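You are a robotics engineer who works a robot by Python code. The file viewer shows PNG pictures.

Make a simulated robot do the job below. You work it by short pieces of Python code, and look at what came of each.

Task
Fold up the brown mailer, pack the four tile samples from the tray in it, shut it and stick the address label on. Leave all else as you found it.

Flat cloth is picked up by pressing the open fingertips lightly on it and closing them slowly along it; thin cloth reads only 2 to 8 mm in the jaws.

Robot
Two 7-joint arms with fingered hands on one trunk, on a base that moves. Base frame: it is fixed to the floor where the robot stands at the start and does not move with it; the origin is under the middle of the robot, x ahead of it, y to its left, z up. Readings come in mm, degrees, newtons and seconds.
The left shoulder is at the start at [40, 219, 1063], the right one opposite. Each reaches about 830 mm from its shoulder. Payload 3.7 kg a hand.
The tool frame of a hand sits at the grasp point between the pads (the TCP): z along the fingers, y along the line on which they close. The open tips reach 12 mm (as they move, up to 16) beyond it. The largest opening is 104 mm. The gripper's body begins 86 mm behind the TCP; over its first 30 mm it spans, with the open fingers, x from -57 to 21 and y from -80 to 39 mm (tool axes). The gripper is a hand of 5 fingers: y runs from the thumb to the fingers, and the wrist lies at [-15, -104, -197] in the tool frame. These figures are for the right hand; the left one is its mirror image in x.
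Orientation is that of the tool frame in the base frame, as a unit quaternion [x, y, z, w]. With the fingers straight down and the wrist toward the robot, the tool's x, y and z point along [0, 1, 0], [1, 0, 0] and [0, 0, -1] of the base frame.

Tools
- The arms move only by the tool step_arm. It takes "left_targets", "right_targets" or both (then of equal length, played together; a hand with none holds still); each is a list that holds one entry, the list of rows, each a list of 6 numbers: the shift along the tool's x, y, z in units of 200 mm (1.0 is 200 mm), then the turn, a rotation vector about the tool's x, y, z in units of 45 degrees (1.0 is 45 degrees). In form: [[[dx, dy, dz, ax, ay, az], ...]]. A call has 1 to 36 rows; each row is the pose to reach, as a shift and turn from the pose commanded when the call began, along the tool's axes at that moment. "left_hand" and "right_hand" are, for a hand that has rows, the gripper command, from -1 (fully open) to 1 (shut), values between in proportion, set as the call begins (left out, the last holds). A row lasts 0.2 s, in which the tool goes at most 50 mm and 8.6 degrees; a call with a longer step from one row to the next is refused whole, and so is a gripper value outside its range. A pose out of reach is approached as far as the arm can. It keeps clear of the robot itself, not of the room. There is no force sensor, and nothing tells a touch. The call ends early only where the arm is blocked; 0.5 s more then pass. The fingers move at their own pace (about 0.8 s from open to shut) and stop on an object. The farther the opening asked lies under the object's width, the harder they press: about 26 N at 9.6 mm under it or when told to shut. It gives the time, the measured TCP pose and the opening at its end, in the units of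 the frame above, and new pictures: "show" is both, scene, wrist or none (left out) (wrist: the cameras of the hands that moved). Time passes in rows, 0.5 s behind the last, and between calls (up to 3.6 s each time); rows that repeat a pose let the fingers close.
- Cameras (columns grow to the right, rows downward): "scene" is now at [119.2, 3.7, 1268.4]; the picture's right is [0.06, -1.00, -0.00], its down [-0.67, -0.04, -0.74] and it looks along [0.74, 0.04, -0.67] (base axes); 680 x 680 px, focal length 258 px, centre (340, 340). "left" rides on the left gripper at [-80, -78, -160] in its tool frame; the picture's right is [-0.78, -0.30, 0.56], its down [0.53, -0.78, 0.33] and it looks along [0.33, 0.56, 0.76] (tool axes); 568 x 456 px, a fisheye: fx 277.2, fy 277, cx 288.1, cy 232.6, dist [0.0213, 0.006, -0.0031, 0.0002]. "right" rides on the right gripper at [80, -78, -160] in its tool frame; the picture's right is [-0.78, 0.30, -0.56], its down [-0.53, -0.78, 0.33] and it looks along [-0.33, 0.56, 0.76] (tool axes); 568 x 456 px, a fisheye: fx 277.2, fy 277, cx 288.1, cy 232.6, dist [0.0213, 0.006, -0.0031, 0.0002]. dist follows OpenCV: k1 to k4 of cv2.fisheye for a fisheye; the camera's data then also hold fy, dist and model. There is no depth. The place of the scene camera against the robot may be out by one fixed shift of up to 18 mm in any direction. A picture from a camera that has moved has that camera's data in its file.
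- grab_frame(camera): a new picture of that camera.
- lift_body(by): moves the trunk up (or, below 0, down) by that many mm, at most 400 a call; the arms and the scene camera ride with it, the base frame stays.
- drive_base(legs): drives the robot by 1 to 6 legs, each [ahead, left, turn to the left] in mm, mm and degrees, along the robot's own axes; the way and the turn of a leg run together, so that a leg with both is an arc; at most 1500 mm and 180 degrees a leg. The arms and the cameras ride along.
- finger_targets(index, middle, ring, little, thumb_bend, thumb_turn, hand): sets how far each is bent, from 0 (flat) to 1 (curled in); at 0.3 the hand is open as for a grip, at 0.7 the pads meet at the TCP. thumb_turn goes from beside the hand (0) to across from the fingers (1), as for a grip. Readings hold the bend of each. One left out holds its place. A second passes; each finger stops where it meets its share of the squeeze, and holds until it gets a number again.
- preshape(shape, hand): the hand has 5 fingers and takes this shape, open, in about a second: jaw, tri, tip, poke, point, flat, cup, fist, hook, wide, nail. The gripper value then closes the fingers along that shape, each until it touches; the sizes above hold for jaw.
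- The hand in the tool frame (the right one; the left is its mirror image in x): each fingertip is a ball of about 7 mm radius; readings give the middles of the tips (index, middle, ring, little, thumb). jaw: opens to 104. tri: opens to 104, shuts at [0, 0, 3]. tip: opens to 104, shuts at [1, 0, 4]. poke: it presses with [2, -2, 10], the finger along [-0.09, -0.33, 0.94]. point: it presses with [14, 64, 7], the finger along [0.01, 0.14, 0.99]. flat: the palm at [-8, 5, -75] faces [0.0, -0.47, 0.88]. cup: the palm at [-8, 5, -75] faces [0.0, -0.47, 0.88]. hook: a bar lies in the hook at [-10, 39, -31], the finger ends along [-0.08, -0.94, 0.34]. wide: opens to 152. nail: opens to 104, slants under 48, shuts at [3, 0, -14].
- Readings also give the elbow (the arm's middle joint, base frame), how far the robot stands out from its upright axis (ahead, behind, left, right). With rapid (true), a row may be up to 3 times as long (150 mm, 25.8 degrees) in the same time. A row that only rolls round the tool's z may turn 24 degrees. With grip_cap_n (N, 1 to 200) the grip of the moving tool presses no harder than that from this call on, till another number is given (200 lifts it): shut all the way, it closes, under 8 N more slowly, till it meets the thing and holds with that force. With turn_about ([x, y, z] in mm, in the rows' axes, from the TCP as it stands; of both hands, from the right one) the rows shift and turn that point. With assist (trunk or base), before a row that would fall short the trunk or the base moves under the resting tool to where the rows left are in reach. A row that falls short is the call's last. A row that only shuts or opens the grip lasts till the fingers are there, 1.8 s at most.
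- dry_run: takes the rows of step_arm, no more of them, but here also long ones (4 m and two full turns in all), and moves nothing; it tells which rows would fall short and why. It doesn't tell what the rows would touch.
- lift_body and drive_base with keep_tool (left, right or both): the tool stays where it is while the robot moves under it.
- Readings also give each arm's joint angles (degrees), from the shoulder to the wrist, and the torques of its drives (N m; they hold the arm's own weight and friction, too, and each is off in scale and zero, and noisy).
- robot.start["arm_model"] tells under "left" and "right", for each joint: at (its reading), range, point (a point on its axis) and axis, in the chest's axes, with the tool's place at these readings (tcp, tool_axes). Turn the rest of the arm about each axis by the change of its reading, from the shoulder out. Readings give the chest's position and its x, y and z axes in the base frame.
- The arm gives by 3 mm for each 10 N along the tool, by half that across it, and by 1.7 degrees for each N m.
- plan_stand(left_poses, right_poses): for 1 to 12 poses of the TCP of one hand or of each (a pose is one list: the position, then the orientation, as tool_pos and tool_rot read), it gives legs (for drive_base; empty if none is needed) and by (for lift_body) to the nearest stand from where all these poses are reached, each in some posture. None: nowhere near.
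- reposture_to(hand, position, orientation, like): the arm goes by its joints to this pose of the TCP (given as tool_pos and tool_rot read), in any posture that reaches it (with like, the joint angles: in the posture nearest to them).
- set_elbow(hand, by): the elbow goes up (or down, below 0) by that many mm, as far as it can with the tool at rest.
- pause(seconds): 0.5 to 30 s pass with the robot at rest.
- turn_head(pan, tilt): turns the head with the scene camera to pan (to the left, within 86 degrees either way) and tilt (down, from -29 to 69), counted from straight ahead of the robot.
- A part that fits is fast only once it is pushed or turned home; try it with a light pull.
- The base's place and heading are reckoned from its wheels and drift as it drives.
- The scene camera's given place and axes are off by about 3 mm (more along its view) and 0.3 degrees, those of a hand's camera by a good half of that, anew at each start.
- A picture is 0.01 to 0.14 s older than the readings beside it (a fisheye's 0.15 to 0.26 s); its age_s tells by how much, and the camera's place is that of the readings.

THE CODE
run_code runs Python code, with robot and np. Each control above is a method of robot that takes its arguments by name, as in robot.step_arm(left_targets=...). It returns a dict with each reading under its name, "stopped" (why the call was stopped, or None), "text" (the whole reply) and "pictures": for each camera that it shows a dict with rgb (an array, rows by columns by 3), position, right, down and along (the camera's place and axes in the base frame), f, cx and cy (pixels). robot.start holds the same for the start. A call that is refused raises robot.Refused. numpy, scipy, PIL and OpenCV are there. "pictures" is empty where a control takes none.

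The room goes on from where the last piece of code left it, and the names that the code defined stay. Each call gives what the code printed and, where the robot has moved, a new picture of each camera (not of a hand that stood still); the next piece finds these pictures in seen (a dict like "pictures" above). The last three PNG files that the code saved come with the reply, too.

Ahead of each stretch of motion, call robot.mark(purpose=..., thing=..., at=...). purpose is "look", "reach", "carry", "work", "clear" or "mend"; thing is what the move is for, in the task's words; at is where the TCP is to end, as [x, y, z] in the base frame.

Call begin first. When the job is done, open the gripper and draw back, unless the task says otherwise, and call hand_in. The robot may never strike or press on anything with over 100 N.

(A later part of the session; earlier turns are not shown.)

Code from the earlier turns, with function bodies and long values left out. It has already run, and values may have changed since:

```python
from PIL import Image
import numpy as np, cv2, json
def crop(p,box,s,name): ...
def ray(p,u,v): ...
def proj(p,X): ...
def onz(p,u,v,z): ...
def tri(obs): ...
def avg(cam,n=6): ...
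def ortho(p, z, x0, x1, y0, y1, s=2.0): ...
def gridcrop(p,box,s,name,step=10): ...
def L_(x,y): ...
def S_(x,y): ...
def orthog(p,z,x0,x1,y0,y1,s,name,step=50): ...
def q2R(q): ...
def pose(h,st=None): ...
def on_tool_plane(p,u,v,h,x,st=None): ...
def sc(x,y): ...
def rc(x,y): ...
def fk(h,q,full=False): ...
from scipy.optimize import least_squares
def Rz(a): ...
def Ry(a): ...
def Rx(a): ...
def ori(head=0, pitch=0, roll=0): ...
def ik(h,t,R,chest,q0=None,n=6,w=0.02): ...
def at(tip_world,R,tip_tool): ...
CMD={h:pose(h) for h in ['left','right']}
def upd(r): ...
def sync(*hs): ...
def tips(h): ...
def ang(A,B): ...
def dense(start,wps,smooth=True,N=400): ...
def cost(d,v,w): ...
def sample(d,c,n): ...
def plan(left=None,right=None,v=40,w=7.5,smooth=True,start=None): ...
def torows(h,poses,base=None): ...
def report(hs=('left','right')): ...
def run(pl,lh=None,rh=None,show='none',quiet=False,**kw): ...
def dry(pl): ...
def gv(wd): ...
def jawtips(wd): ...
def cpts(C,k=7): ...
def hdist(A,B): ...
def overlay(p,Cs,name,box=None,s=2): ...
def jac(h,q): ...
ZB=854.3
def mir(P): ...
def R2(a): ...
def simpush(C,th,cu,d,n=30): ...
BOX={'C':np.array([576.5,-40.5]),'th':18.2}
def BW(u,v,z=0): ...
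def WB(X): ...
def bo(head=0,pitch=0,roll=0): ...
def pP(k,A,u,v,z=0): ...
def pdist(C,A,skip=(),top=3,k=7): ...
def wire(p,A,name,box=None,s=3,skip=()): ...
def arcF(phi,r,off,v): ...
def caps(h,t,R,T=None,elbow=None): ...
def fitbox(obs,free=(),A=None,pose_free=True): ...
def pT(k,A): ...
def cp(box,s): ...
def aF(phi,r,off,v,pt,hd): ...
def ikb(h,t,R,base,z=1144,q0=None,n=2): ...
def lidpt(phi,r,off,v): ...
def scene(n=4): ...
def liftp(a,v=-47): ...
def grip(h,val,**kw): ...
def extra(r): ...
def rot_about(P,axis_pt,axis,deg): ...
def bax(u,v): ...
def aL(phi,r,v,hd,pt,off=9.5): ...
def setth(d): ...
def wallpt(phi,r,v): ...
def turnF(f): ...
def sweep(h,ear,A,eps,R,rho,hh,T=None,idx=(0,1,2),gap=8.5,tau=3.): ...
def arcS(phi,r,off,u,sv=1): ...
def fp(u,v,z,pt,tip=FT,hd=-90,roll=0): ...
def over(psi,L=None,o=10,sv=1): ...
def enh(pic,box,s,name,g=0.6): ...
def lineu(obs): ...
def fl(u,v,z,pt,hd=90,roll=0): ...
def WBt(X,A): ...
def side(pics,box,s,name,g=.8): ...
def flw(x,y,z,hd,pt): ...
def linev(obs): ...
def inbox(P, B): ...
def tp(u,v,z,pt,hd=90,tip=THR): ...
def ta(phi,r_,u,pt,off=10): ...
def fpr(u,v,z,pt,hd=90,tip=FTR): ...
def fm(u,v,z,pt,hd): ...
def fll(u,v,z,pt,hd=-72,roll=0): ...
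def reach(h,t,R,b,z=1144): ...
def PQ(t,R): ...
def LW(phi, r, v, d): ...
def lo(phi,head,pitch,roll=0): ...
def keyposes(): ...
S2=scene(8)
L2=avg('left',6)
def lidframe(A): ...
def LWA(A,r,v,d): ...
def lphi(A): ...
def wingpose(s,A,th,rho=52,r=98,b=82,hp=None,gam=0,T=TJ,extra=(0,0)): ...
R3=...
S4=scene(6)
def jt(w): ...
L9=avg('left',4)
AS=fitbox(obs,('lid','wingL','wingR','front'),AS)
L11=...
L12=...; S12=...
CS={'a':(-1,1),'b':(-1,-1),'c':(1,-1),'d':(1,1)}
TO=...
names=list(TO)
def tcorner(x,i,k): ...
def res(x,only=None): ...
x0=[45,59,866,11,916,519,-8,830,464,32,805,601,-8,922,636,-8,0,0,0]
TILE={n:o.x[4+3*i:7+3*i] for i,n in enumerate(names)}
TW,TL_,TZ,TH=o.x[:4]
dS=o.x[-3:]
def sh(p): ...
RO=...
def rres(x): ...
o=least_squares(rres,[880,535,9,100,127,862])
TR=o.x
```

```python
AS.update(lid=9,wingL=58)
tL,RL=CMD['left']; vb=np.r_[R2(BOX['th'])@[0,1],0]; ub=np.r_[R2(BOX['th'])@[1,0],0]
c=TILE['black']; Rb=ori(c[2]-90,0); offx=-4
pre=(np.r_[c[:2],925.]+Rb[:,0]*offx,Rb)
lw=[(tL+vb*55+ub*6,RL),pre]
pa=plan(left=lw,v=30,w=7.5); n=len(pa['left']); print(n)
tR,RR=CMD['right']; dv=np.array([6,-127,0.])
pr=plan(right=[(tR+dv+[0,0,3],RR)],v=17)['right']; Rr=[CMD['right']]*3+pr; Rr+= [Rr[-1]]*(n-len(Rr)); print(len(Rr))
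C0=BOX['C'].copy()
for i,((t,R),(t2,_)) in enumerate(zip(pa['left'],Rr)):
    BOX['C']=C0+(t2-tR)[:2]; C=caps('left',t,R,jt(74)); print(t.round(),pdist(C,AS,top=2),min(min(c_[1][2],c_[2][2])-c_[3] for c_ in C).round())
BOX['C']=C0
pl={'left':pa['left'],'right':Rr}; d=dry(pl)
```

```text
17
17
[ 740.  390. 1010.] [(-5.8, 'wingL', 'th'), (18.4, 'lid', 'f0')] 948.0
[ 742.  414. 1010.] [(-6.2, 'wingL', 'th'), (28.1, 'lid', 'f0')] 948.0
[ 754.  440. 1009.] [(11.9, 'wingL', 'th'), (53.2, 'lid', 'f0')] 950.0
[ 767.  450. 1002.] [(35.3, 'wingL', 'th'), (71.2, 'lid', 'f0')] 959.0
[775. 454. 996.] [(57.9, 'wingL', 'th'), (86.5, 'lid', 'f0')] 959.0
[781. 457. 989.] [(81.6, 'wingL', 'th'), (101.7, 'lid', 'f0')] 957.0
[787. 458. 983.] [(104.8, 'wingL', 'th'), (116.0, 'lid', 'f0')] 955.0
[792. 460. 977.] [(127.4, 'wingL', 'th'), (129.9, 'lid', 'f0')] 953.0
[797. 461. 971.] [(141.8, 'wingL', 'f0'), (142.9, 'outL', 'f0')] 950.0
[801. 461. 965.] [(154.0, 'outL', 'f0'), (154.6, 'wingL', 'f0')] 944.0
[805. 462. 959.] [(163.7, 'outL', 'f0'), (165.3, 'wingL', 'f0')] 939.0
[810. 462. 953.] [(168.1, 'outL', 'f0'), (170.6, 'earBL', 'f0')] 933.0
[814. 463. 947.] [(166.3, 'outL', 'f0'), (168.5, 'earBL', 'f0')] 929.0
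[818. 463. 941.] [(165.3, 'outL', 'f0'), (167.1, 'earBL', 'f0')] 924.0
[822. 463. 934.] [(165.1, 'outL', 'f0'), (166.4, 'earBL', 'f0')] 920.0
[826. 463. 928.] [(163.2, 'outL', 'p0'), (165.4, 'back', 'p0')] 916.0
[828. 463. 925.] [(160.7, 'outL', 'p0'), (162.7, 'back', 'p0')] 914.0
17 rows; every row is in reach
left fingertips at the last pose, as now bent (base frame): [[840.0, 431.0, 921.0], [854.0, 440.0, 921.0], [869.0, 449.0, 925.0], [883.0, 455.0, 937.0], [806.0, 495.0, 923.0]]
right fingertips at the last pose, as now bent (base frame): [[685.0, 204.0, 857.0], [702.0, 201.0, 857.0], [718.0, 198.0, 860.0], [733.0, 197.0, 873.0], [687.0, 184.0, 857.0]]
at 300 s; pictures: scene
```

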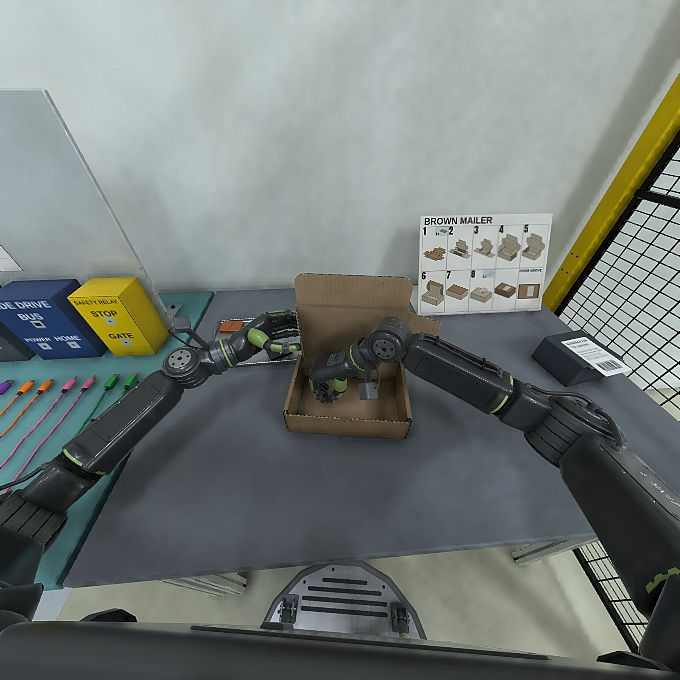

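```python
robot.mark(purpose='reach',thing='black tile sample',at=[float(x) for x in pre[0]])
run(pl)
S13=scene(6); L13=avg('left',6); R13=avg('right',3)
BOX['C']=C0+dv[:2]
wire(S13,AS,'a.png',(240,240,530,470),3.5)
def tilepoly(n,z=None):
    c=TILE[n]; return np.array([np.r_[c[:2]+R2(c[2])@[s[0]*TW/2,s[1]*TL_/2],TZ if z is None else z] for s in CS.values()])
def traypoly(): return np.array([np.r_[TR[:2]+R2(TR[2])@[s[0]*TR[3],s[1]*TR[4]],TR[5]] for s in CS.values()])
def over(p,polys,name,box=None,s=3,g=0.8):
    im=(255*(p['rgb']/255.)**g).astype(np.uint8); im=cv2.resize(im,None,fx=s,fy=s,interpolation=cv2.INTER_CUBIC)
    for Q in polys:
        Q=list(Q); Q=np.concatenate([np.linspace(a,b,16) for a,b in zip(Q,Q[1:]+Q[:1])]); uv=(proj(p,Q)+.5)*s
        cv2.polylines(im,[(uv*16).astype(np.int32)],True,(0,255,255),1,cv2.LINE_AA,4)
    if box: im=im[int(box[1]*s):int(box[3]*s),int(box[0]*s):int(box[2]*s)]
    Image.fromarray(im).save(name)
over(L13,[tilepoly(n) for n in names]+[traypoly()],'b.png',(0,150,450,456),2.4)
```

```text
left tcp [825.8 463.1 925.4] err [-1.9 -0.   0.4] 0.2 deg w 55.0 q [68, 39, -54, 73, 86, -73, -32] elb [ 516.  668. 1057.]
   tips tool [[-5.7, 34.7, 3.5], [10.4, 34.6, 3.1], [27.8, 36.1, 0.3], [42.4, 37.3, -12.0], [-0.2, -36.7, 3.2]] tq [13.39, 3.09, 6.88, 0.63, 0.49, 0.12, -0.15]
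right tcp [689.8 195.7 866.6] err [1.2 0.9 7.3] 0.5 deg w 4.1 q [57, 39, -62, 101, 85, -64, -29] elb [ 492. -141. 1011.]
   tips tool [[5.9, 9.1, 3.6], [-11.8, 8.8, 3.6], [-28.3, 11.0, 1.0], [-43.2, 11.9, -13.0], [-0.6, -10.6, 4.4]] tq [8.62, 4.33, 3.06, 1.05, -0.33, -0.44, -0.25]
Traceback (most recent call last):
  File "code199", line 5, in <module>
    wire(S13,AS,'a.png',(240,240,530,470),3.5)
    ~~~~^^^^^^^^^^^^^^^^^^^^^^^^^^^^^^^^^^^^^^
  File "code20", line 32, in wire
    if box: im=im[box[1]*s:box[3]*s,box[0]*s:box[2]*s]
               ~~^^^^^^^^^^^^^^^^^^^^^^^^^^^^^^^^^^^^^
TypeError: slice indices must be integers or None or have an __index__ method
at 304 s; pictures: scene, right, left
```

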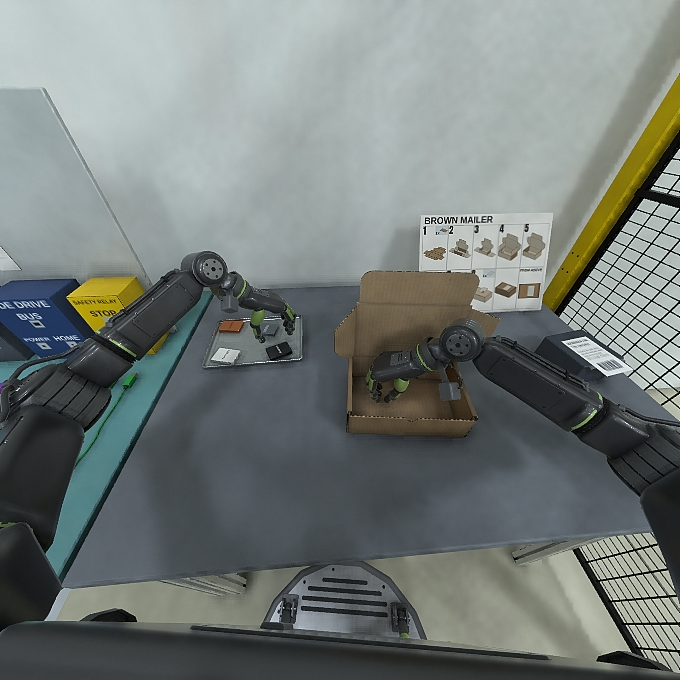

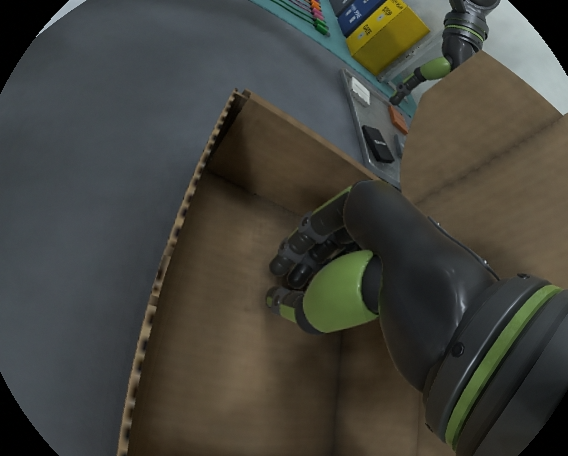

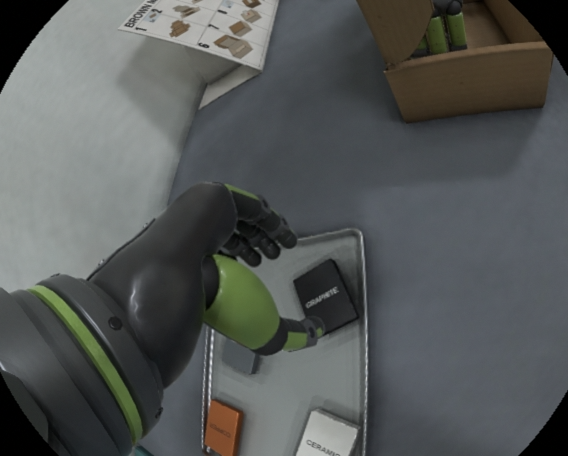

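```python
def tilepoly(n,z=None):
    c=TILE[n]; return np.array([np.r_[c[:2]+R2(c[2])@[s[0]*TW/2,s[1]*TL_/2],TZ if z is None else z] for s in CS.values()])
def traypoly(): return np.array([np.r_[TR[:2]+R2(TR[2])@[s[0]*TR[3],s[1]*TR[4]],TR[5]] for s in CS.values()])
def over(p,polys,name,box=None,s=3,g=0.8):
    im=(255*(p['rgb']/255.)**g).astype(np.uint8); im=cv2.resize(im,None,fx=s,fy=s,interpolation=cv2.INTER_CUBIC)
    for Q in polys:
        Q=list(Q); Q=np.concatenate([np.linspace(a,b,16) for a,b in zip(Q,Q[1:]+Q[:1])]); uv=(proj(p,Q)+.5)*s
        cv2.polylines(im,[(uv*16).astype(np.int32)],True,(0,255,255),1,cv2.LINE_AA,4)
    if box: im=im[int(box[1]*s):int(box[3]*s),int(box[0]*s):int(box[2]*s)]
    Image.fromarray(im).save(name)
over(L13,[tilepoly(n) for n in names]+[traypoly()],'b.png',(180,215,390,456),4)
enh(L13,(190,385,380,456),6,'c.png',g=0.8)
enh(S13,(320,260,520,445),5,'a.png',g=0.8)
```

```text
at 304 s; pictures: b.png, c.png, a.png
```

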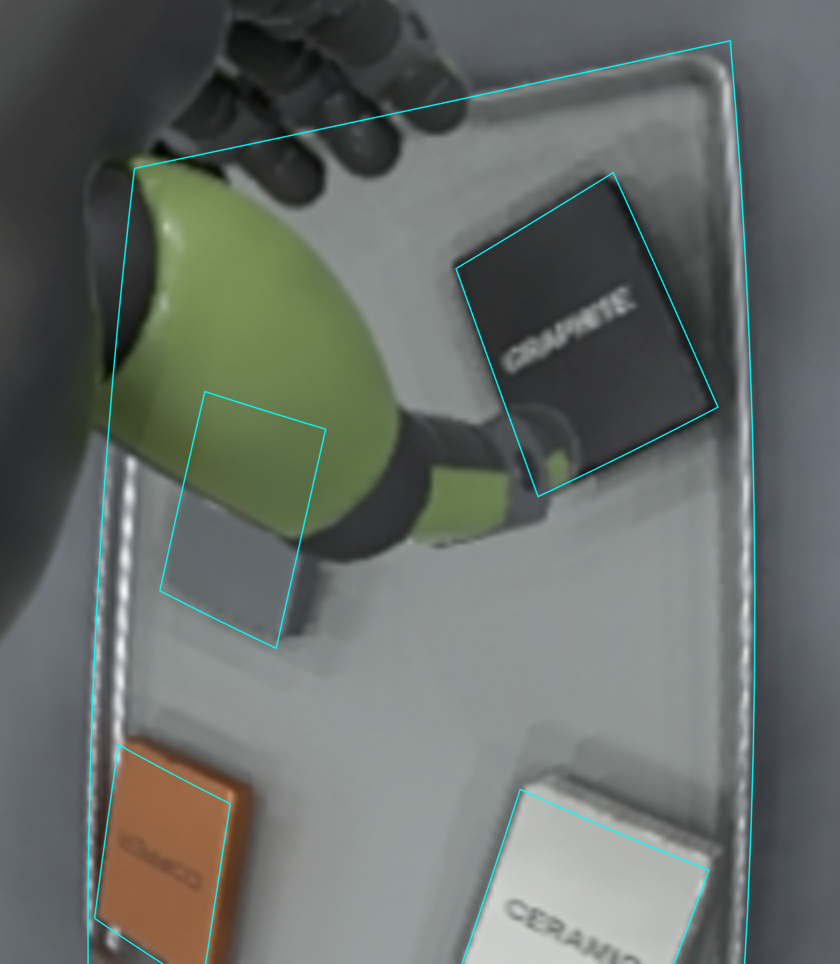

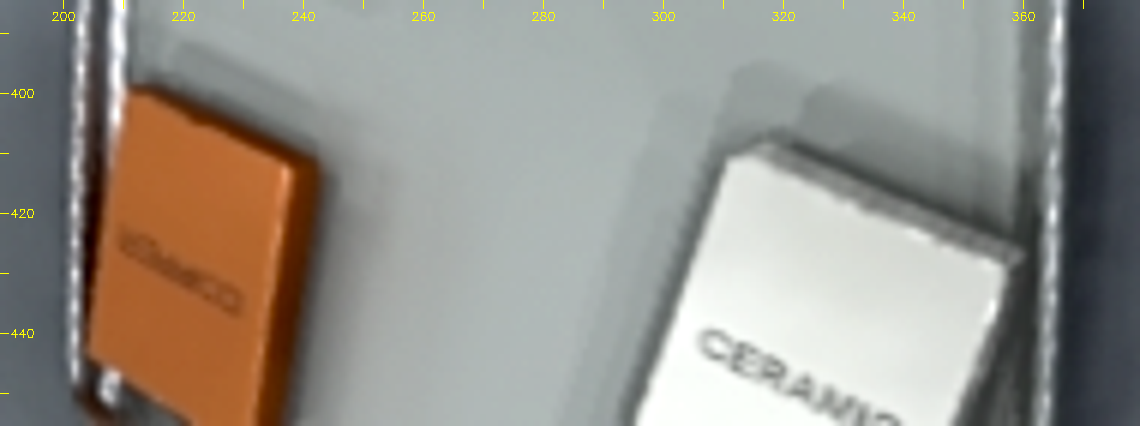

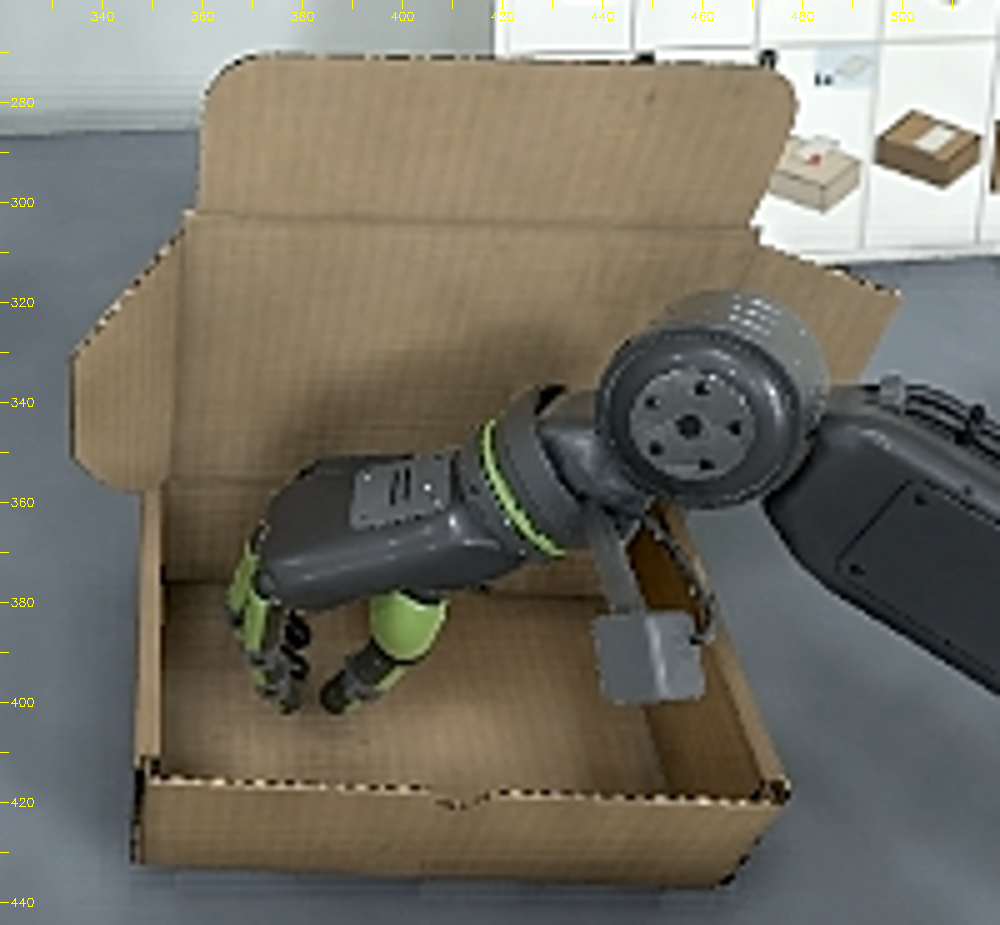

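```python
obs=[(S13,(346,432.3),'base',(-76,118,-2.5)),(S13,(465,437),'base',(-76,-118,-2.5)),(S13,(356.3,301.7),'lid',(299,109)),(S13,(471.5,305.3),'lid',(299,-109)),(S13,(333.7,331),'wingL',(271,174)),(S13,(333.7,350.5),'wingL',(215,174)),(S13,(499.7,318),'wingR',(271,-174)),(S13,(348.5,415.5),'front',(-149,115)),(S13,(474.5,420),'front',(-149,-115)),(S13,(352.5,355.5),'back',(151,109)),
(L13,(405.5,122.5),'base',(76,118,-2.5)),(L13,(543,106.5),'base',(-76,118,-2.5))]
AS=fitbox(obs,('lid','wingL','wingR','front'),AS)
sync('left')
def tuckpose(A,tau,v=-84,rho=52,roll=None,b=90):
    X=pP('tuck',{**A,'tuck':tau},299+rho,v,-1.25); R=lo(lphi(A)-(tau if roll is None else roll),90,b); return (X-R[:,2]*3.5,R)
wait=tuckpose(AS,0,v=-160)
rw=[(BW(-6,35,50),bo(80,6)),(BW(-20,-30,122),bo(80,22)),(BW(0,-150,215),lo(45,88,62)),wait]
pr=plan(right=rw,v=40,w=8)
for t,R in pr['right']: print(WB(t).round(),pdist(caps('right',t,R,jt(12)),AS,skip=('base',),top=2))
print(dry(pr)['text'][:40])
```

```text
C [685.9 156.8] th 0.1 {'back': 87, 'lid': 6.4, 'front': 85.3, 'earBR': 90, 'earBL': 90, 'earFR': 90, 'earFL': 90, 'wingR': 0.8, 'wingL': 52.4, 'tuck': 0.8, 'tilt': 0, 'outL': 90, 'inL': 178, 'outR': 90, 'inR': 178, 'roll': 0, 'dz': 0} res [ 0.5 -0.  -3.6  0.6 -0.7  0.6 -0.7  0.2 -0.2 -0.4  0.4  0.2 -0.2  0.1
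  0.2 -0.3 -0.9  0.6  0.5 -2.2  0.4 -1.3  0.3 -2.3]
[-1. 38. 22.] [(20.0, 'lid', 'palm'), (23.5, 'back', 'p3')]
[-7. 34. 55.] [(25.1, 'lid', 'palm'), (34.8, 'back', 'f3')]
[-14.  12.  86.] [(31.8, 'lid', 'palm'), (48.8, 'tuck', 'wrist')]
[-19. -17. 111.] [(37.0, 'lid', 'palm'), (43.3, 'tuck', 'palm')]
[-20. -46. 136.] [(36.2, 'lid', 'palm'), (36.4, 'tuck', 'palm')]
[-18. -70. 153.] [(29.4, 'tuck', 'palm'), (29.8, 'lid', 'palm')]
[-16. -89. 165.] [(26.6, 'lid', 'p3'), (26.6, 'wingR', 'p3')]
[ -14. -106.  176.] [(20.9, 'wingR', 'p3'), (22.7, 'lid', 'p3')]
[ -11. -120.  185.] [(16.0, 'wingR', 'p3'), (26.6, 'lid', 'p3')]
[  -8. -133.  194.] [(12.7, 'wingR', 'p3'), (32.7, 'lid', 'p2')]
[  -5. -143.  204.] [(11.5, 'wingR', 'p3'), (38.7, 'lid', 'p2')]
[   0. -150.  216.] [(13.4, 'wingR', 'f3'), (44.9, 'lid', 'p2')]
[   8. -154.  228.] [(14.0, 'wingR', 'f3'), (46.0, 'lid', 'f2')]
[  18. -158.  239.] [(13.9, 'wingR', 'f3'), (44.6, 'lid', 'f2')]
[  29. -160.  249.] [(14.4, 'wingR', 'f3'), (43.7, 'lid', 'f2')]
[  40. -162.  257.] [(17.5, 'wingR', 'f3'), (44.6, 'lid', 'f2')]
[  53. -163.  265.] [(22.7, 'wingR', 'f3'), (45.0, 'tuck', 'f0')]
[  63. -163.  271.] [(28.1, 'wingR', 'f3'), (46.7, 'tuck', 'f0')]
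[  69. -164.  275.] [(31.2, 'wingR', 'f3'), (48.4, 'tuck', 'f1')]
19 rows; every row is in reach
right fingertips at the last pose, as now bent (base frame): [[764.0, -4.0, 1136.0], [765.0, -4.0, 1119.0], [767.0, -7.0, 1102.0], [770.0, -20.0, 1087.0], [745.0, -4.0, 1129.0]]
every row is in reach
right fingertips a
at 304 s; pictures: scene
```

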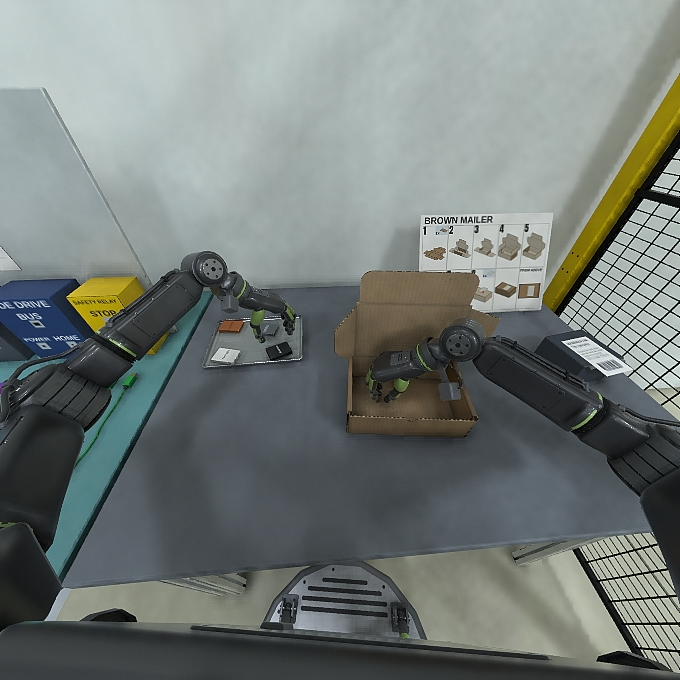

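```python
c=TILE['black']; Rb=ori(c[2]-90,0); g=(np.r_[c[:2],867.5]+Rb[:,0]*-5,Rb)
Ll=[(g[0]+[0,0,h],Rb) for h in(46,30,16,7,2,0)]
rw=[(BW(-8,35,50),bo(80,6)),(BW(-35,-45,135),bo(80,24))]
Rr=plan(right=rw,v=36,w=8)['right']; print(len(Rr)); Rr=Rr+[Rr[-1]]*(len(Ll)-len(Rr)); Ll=Ll+[Ll[-1]]*(len(Rr)-len(Ll))
print([pdist(caps('right',t,R,jt(6)),AS,skip=('base',),top=1)[0][0] for t,R in Rr])
robot.mark(purpose='reach',thing='black tile sample',at=[float(x) for x in g[0]])
run({'left':Ll,'right':Rr},lh=gv(76))
La=avg('left',3)
grip('left',1,grip_cap_n=14); report(['left'])
Lb=avg('left',3); side([La,Lb],(200,190,400,390),3,'a.png')
```

```text
7
[19.8, 24.8, 31.7, 38.4, 44.7, 49.9, 52.6]
left tcp [827.4 462.9 866.1] err [ 0.5  0.3 -1.4] 0.3 deg w 74.4 q [63, 38, -56, 71, 86, -67, -36] elb [ 512.  666. 1038.]
   tips tool [[-6.3, 43.7, 4.0], [11.3, 45.6, 4.4], [27.9, 44.8, 0.5], [44.0, 46.7, -13.3], [0.8, -45.4, 4.0]] tq [13.73, 3.45, 6.54, 1.52, 0.49, 0.21, -0.05]
right tcp [650.9 109.1 989.9] err [-0.  -2.6  0.6] 0.5 deg w 5.3 q [48, 61, -40, 111, 117, -61, -46] elb [ 400. -225. 1047.]
   tips tool [[5.9, 9.1, 3.6], [-11.8, 8.8, 3.6], [-28.3, 11.0, 1.0], [-43.2, 11.9, -13.0], [0.0, -9.9, 2.8]] tq [9.8, 5.21, 5.91, 1.98, 0.47, 1.04, 0.0]
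left width 56.6 [[-5.9, 36.2, 4.1], [10.3, 35.6, 4.3], [28.1, 34.9, 0.3], [43.1, 33.1, -11.9], [-0.8, -35.9, 2.8]] None
left tcp [826.7 462.4 867.8] err [-0.2 -0.2  0.3] 0.3 deg w 56.6 q [63, 38, -56, 71, 86, -67, -36] elb [ 512.  666. 1038.]
   tips tool [[-5.9, 36.2, 4.1], [10.3, 35.6, 4.3], [28.1, 34.9, 0.3], [43.1, 33.1, -11.9], [-0.8, -35.9, 2.8]] tq [13.4, 3.47, 6.15, 1.01, 0.48, 0.12, -0.09]
at 307 s; pictures: scene, right, left, _t.png, a.png
```

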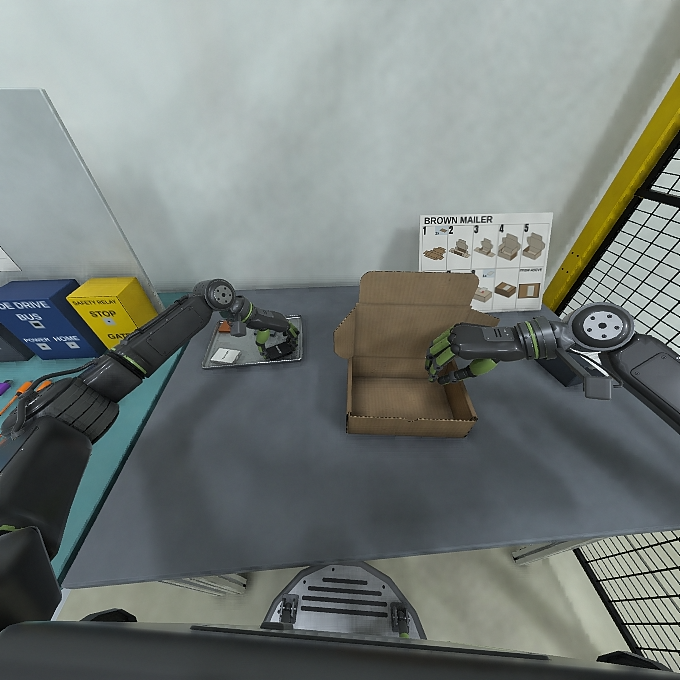

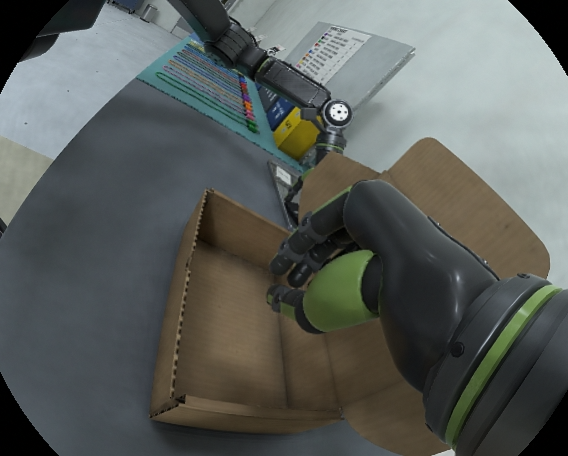

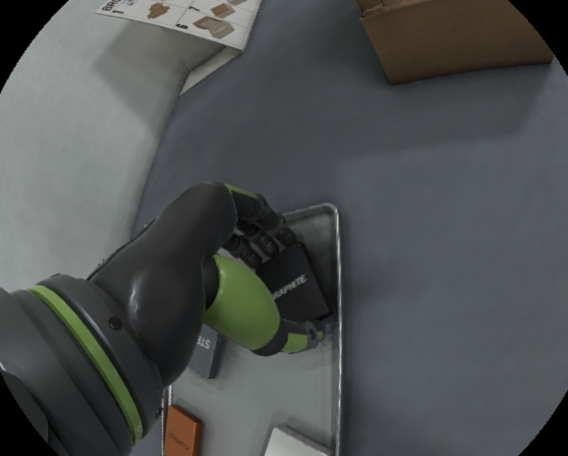

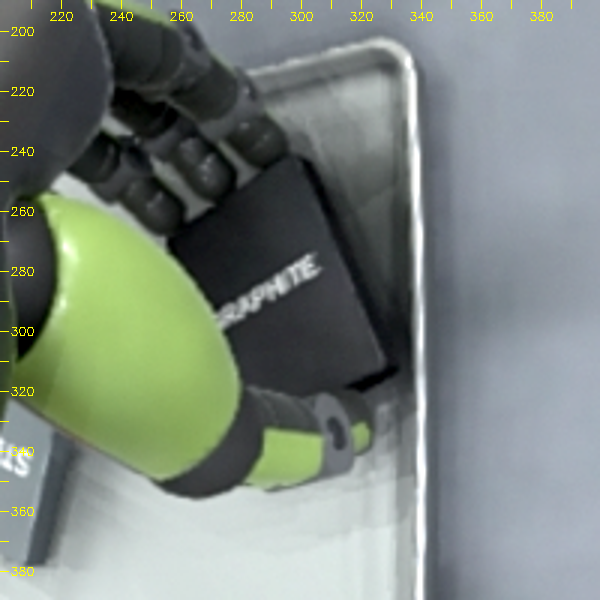

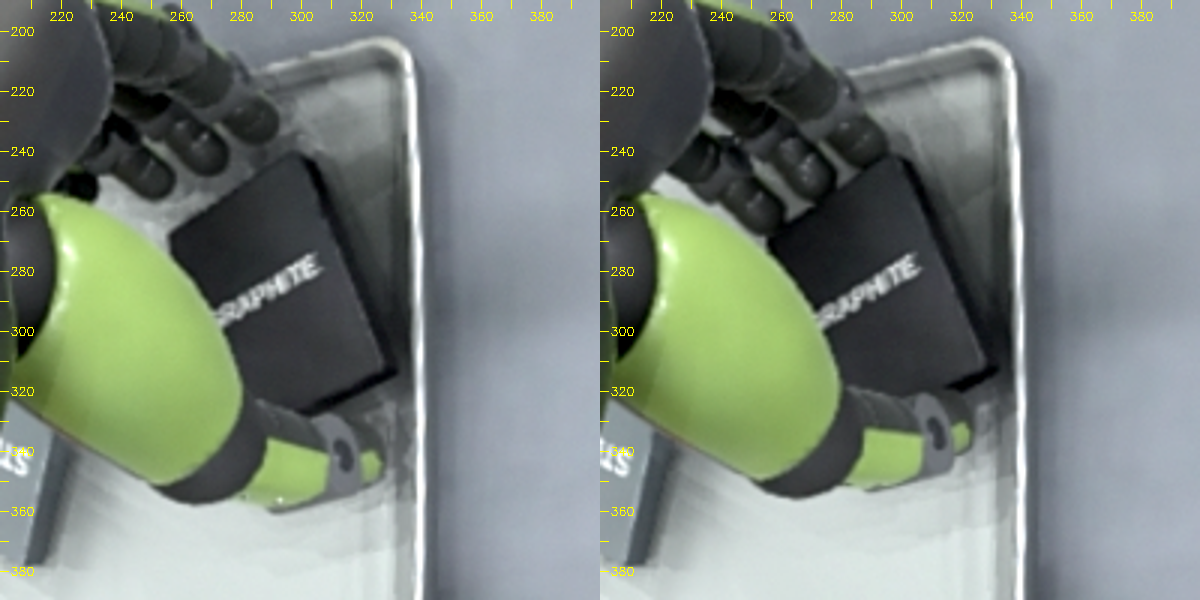

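```python
PL1=(BW(-6,33,10),bo(0,0))   # tile centre 5 mm to the left of the TCP
robot.mark(purpose='carry',thing='black tile sample',at=[float(x) for x in PL1[0]])
t,R=CMD['left']; run({'left':[(t+[0,0,h],R) for h in(5,14,26)]})
Lc=avg('left',3); side([Lb,Lc],(200,190,400,390),3,'a.png')
def transit(hd0):
    return [(np.r_[0.72*t[:2]+0.28*BW(-62,215,0)[:2],ZB+92],ori(hd0*0.9,0)),(BW(-62,215,108),ori(hd0*0.5,-5)),(BW(-58,115,108),bo(hd0*0.2,-5)),(BW(-22,48,92),bo(0,-1)),(PL1[0]+[-2,0,45],PL1[1]),(PL1[0]+[0,0,14],PL1[1])]
lw=transit(-58); pa=plan(left=lw,v=38)
for t_,R_ in pa['left']: print(WB(t_).round(),pdist(caps('left',t_,R_,jt(57)),AS,skip=('base',),top=2))
print(dry(pa)['text'][:300])
```

```text
left tcp [826.4 462.9 892.2] err [-0.5  0.3 -1.3] 0.2 deg w 47.4 q [65, 39, -55, 72, 86, -69, -34] elb [ 514.  667. 1045.]
   tips tool [[-5.8, 32.8, 4.4], [10.9, 31.8, 3.9], [26.9, 30.8, 0.2], [42.6, 28.4, -11.6], [-0.7, -30.7, 2.7]] tq [13.49, 3.5, 6.92, 1.01, 0.54, 0.24, -0.13]
[132. 301.  52.] [(146.1, 'outL', 'p0'), (147.4, 'earBL', 'p0')]
[112. 292.  75.] [(132.0, 'wingL', 'p0'), (133.1, 'outL', 'p0')]
[ 82. 279.  93.] [(106.6, 'wingL', 'p0'), (118.2, 'outL', 'p0')]
[ 47. 267.  98.] [(80.0, 'wingL', 'p0'), (106.2, 'lid', 'p0')]
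[ 11. 257. 102.] [(59.1, 'wingL', 'p0'), (100.9, 'outL', 'f0')]
[-25. 246. 105.] [(49.6, 'wingL', 'p0'), (92.3, 'outL', 'f0')]
[-56. 227. 108.] [(50.2, 'wingL', 'p0'), (78.2, 'outL', 'f0')]
[-62. 198. 108.] [(36.8, 'wingL', 'p0'), (53.1, 'outL', 'f0')]
[-61. 160. 108.] [(22.3, 'wingL', 'p2'), (23.5, 'outL', 'f0')]
[-59. 123. 108.] [(14.0, 'outL', 'f1'), (14.5, 'inL', 'f0')]
[-49.  87. 105.] [(16.0, 'inL', 'f2'), (16.8, 'outL', 'f2')]
[-29.  56.  97.] [(19.1, 'front', 'th'), (25.2, 'inL', 'f3')]
[-12.  36.  72.] [(25.2, 'front', 'th'), (29.6, 'inL', 'f3')]
[-7. 33. 41.] [(27.1, 'lid', 'p2'), (27.3, 'back', 'p2')]
[-6. 33. 24.] [(25.7, 'back', 'p2'), (26.3, 'front', 'thenar')]
15 rows; every row is in reach
left fingertips at the last pose, as now bent (base frame): [[712.0, 185.0, 876.0], [712.0, 202.0, 875.0], [711.0, 218.0, 879.0], [709.0, 233.0, 891.0], [649.0, 191.0, 877.0]]
every row is in reach
left fingertips at the last pose, as now bent (base frame): [[712.0, 185.0, 876.0], [712.0, 202.0, 875.0], [711.0, 218.0, 879.0], [709.0, 233.0, 891.0], [649.0, 191.0, 877.0]]
at 309 s; pictures: scene, left, _t.png, a.png
```

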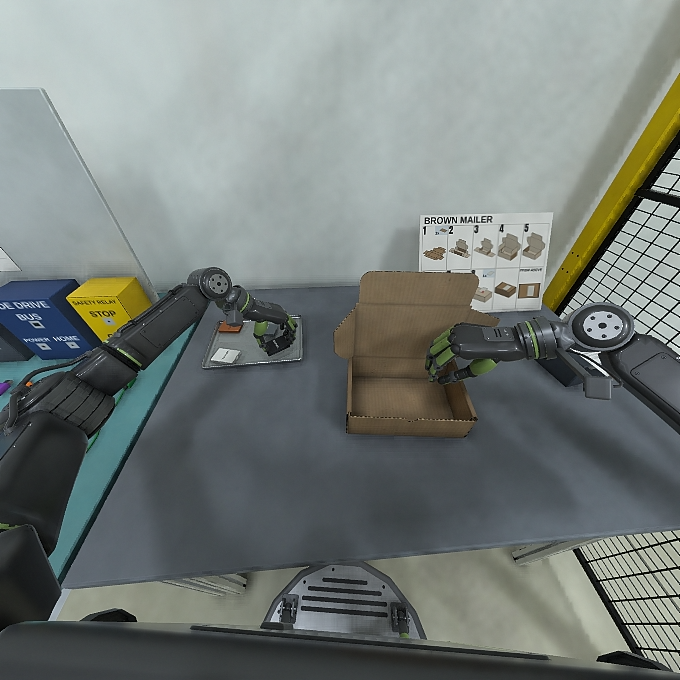

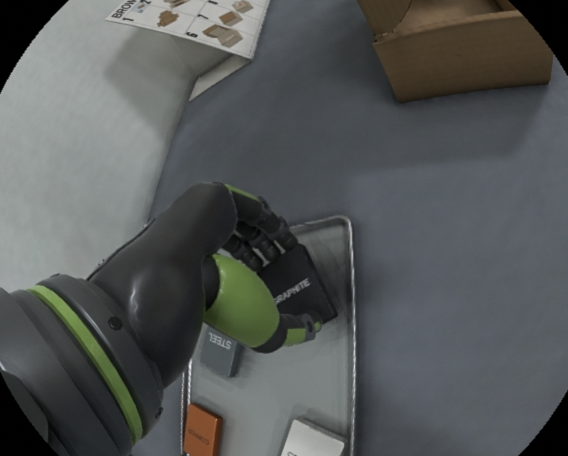

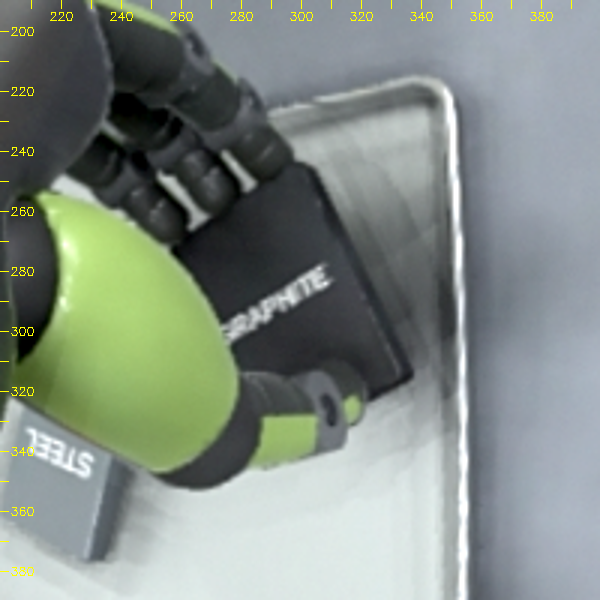

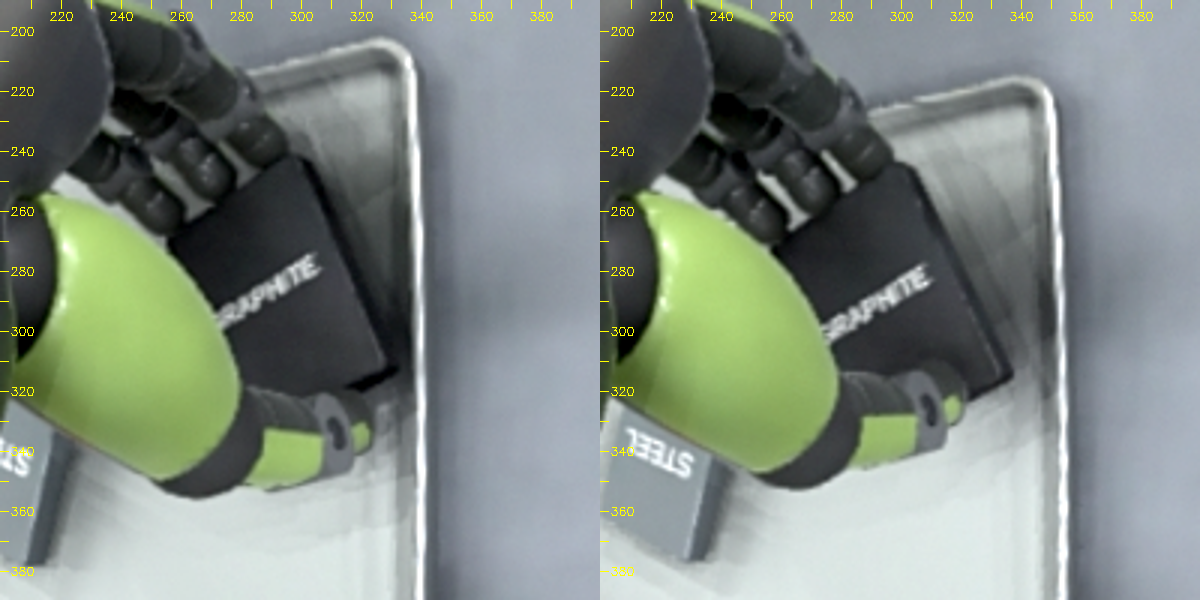

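```python
print('top b',tri([(La,299,240.5),(L13,332,258),(L2,256.5,372),(sh(S4),291.5,351.3)]))
print('top a',tri([(La,327.5,312.5),(L13,358,316),(L2,288.5,412),(sh(S4),270,358.5)]))
print('top c',tri([(La,256,267.5),(L13,293,281),(L2,236.5,396.5),(L12,94,239)]))
for z in (866,864,862): print(z,[onz(La,*px,z).round(1) for px in[(299,240.5),(327.5,312.5),(256,267.5)]])
print(tilepoly('black').round(1))
a=onz(La,327.5,312.5,865); 
for h in (6,8,10,12): print(h,proj(La,a-[0,0,h]).round(1))
Rc=avg('right',3); Sc=scene(4); enh(Lc,(240,220,350,350),8,'a.png',g=0.6); enh(La,(240,210,350,360),7,'b.png',g=0.6); enh(Sc,(240,300,320,370),10,'c.png',g=0.7)
```

```text
top b (array([828.51617065, 428.20276516, 865.00658304]), [1.137551276886091, 0.13768590606088996, 2.343564406589667, 1.1320241207154553])
top a (array([795.73488484, 478.05772937, 868.25866707]), [1.0184216673908937, 0.20627071987109943, 2.381790067137445, 1.225838184187082])
top c (array([874.91239817, 450.24735258, 855.68762121]), [1.2416112983331622, 0.9124603048181308, 1.2573983016961539, 2.2166565058676384])
866 [array([828.9, 429.1, 866. ]), array([797.9, 478.4, 866. ]), array([865.7, 451.1, 866. ])]
864 [array([830.3, 428.4, 864. ]), array([798.8, 478.4, 864. ]), array([867.5, 450.7, 864. ])]
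862 [array([831.7, 427.7, 862. ]), array([799.8, 478.3, 862. ]), array([869.3, 450.3, 862. ])]
[[796.1 478.1 865.9]
 [827.5 428.1 865.9]
 [866.2 452.4 865.9]
 [834.7 502.4 865.9]]
6 [331.4 313.3]
8 [332.6 313.6]
10 [333.9 313.8]
12 [335.1 314.1]
at 309 s; pictures: a.png, b.png, c.png
```

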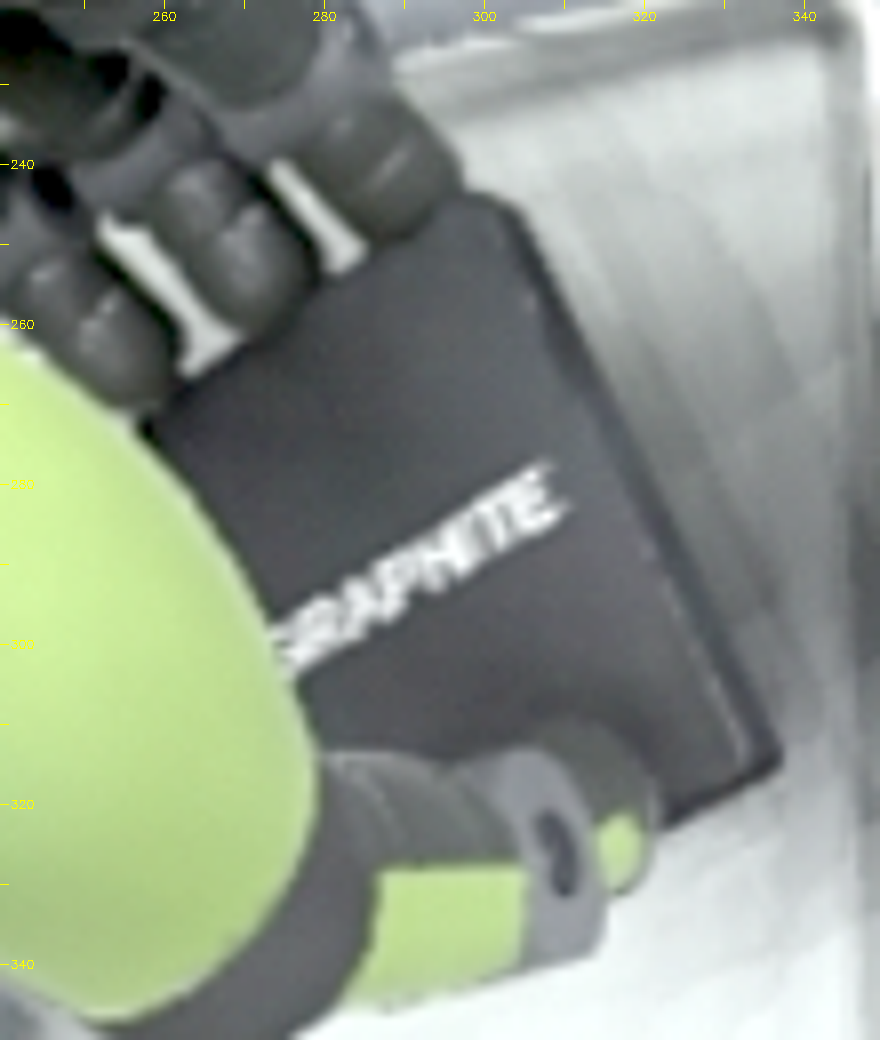

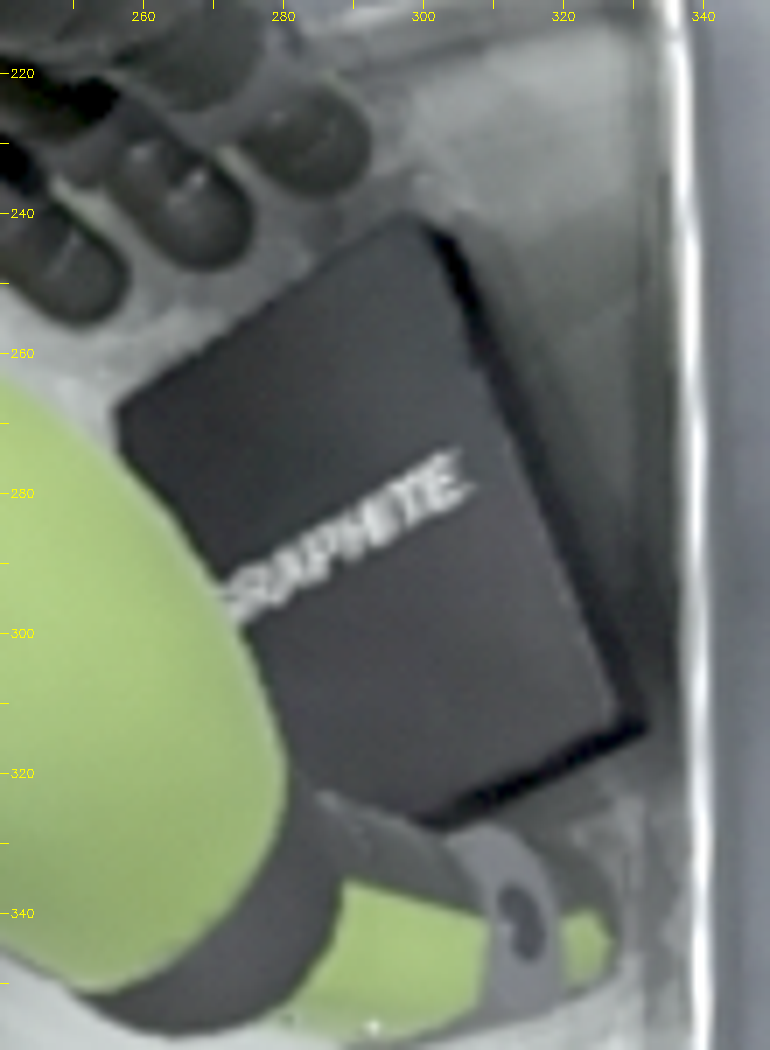

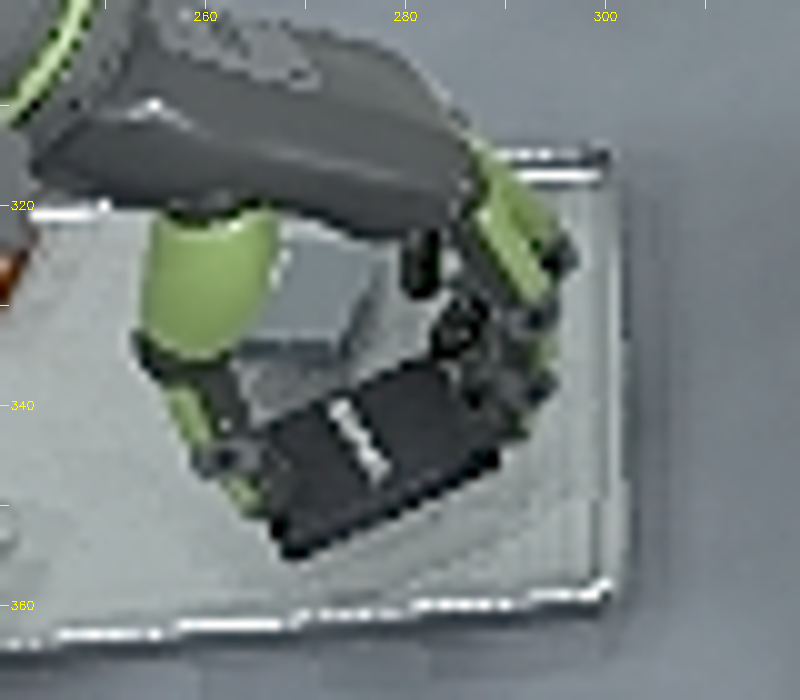

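```python
robot.mark(purpose='mend',thing='black tile sample',at=[float(x) for x in g[0]-[0,0,6]])
t,R=g; run({'left':[(t+[0,0,h],R) for h in(17,9,5)]})
run({'left':[(t+[0,0,h],R) for h in(5,1,-3,-6)]},lh=gv(72))
La=avg('left',3); over(La,[tilepoly('black')],'a.png',(220,190,380,380),5)
```

```text
left tcp [827.1 462.9 874.2] err [0.2 0.3 1.7] 0.3 deg w 47.4 q [63, 38, -55, 71, 85, -68, -36] elb [ 512.  666. 1038.]
   tips tool [[-5.8, 32.8, 4.4], [10.9, 31.8, 3.9], [26.9, 30.8, 0.2], [42.0, 28.0, -12.1], [-0.7, -30.7, 2.7]] tq [12.08, 2.76, 5.93, 0.58, 0.31, 0.31, -0.17]
left tcp [826.1 463.5 870.1] err [-0.8  0.9  8.6] 0.9 deg w 75.5 q [63, 38, -56, 70, 85, -68, -36] elb [ 515.  662. 1036.]
   tips tool [[-6.1, 42.8, 3.6], [12.7, 43.3, 4.3], [27.5, 43.3, -0.1], [42.9, 45.0, -13.1], [-0.6, -49.3, 2.6]] tq [6.52, 2.28, 1.66, -0.78, -0.12, -0.26, -0.17]
at 312 s; pictures: scene, left, a.png
```

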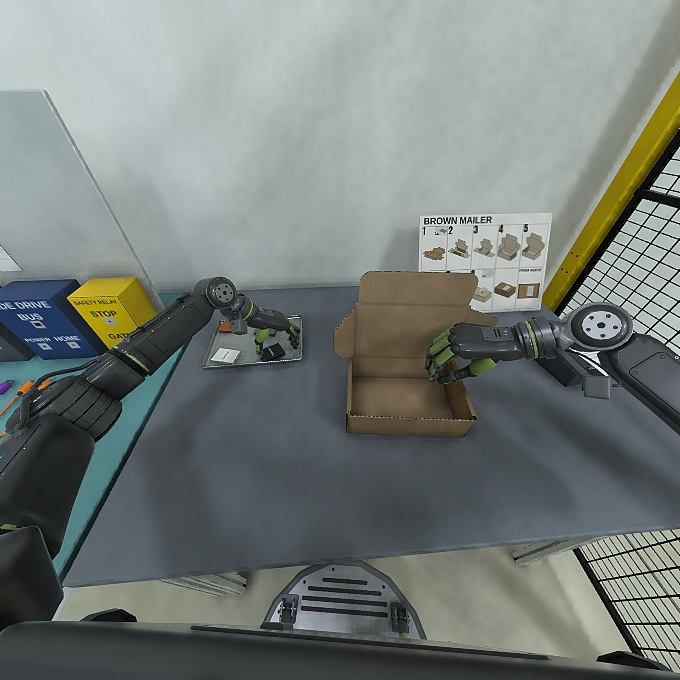

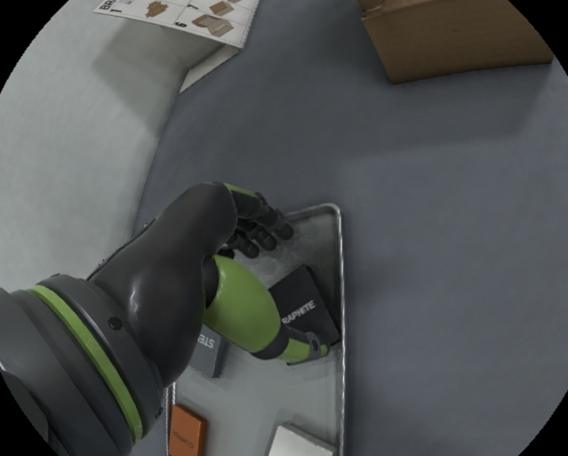

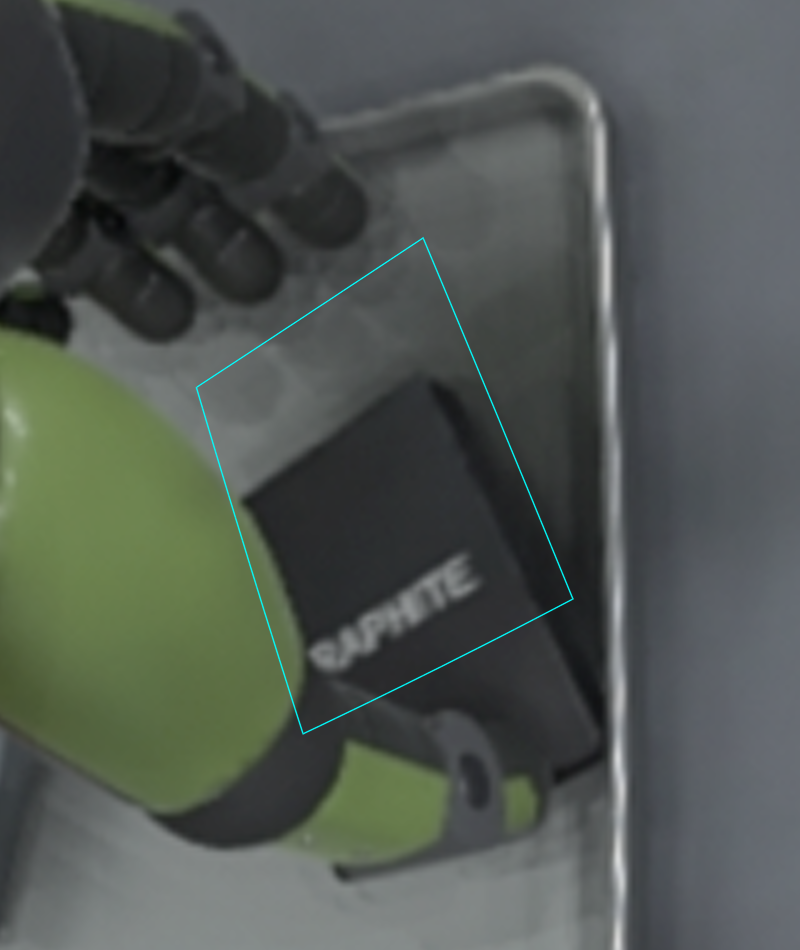

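```python
P=np.array([onz(La,*px,864) for px in[(304,264),(338.5,340),(287.5,364.5),(268.5,289)]]); print(P.round(1))
b_,a_,d_,c_=P[:,:2]; cen=(b_+d_)/2; e=a_-b_; yaw=np.degrees(np.arctan2(e[1],e[0]))-90; e2=d_-a_; yaw2=np.degrees(np.arctan2(e2[1],e2[0])); print(cen,yaw,yaw2,np.linalg.norm(e),np.linalg.norm(e2))
print(tips('left').round(1))
TILE['black']=np.r_[cen,(yaw+yaw2)/2]
c=TILE['black']; Rb=ori(c[2]-90,0)
for off in(-4,0,4):
    th_=np.r_[c[:2],0]+Rb[:,0]*off-Rb[:,1]*45; a=(th_[:2]-TR[:2])@R2(TR[2]); print(off,'thumb to front rim',a[0]+TR[3])
```

```text
[[825.3 448.1 864. ]
 [790.6 497.5 864. ]
 [825.8 521.5 864. ]
 [853.9 469.  864. ]]
[825.54212982 484.79853295] 35.07010977694196 34.24213970798316 60.36011381131364 42.543147058200866
[[843.8 424.1 865.8]
 [859.9 433.8 865.1]
 [872.5 441.6 869.6]
 [886.5 448.2 882.6]
 [799.2 504.9 868.3]]
-4 thumb to front rim 13.816582554912003
0 thumb to front rim 17.434150100450836
4 thumb to front rim 21.05171764598967
at 312 s; pictures: none, as the robot has not moved
```

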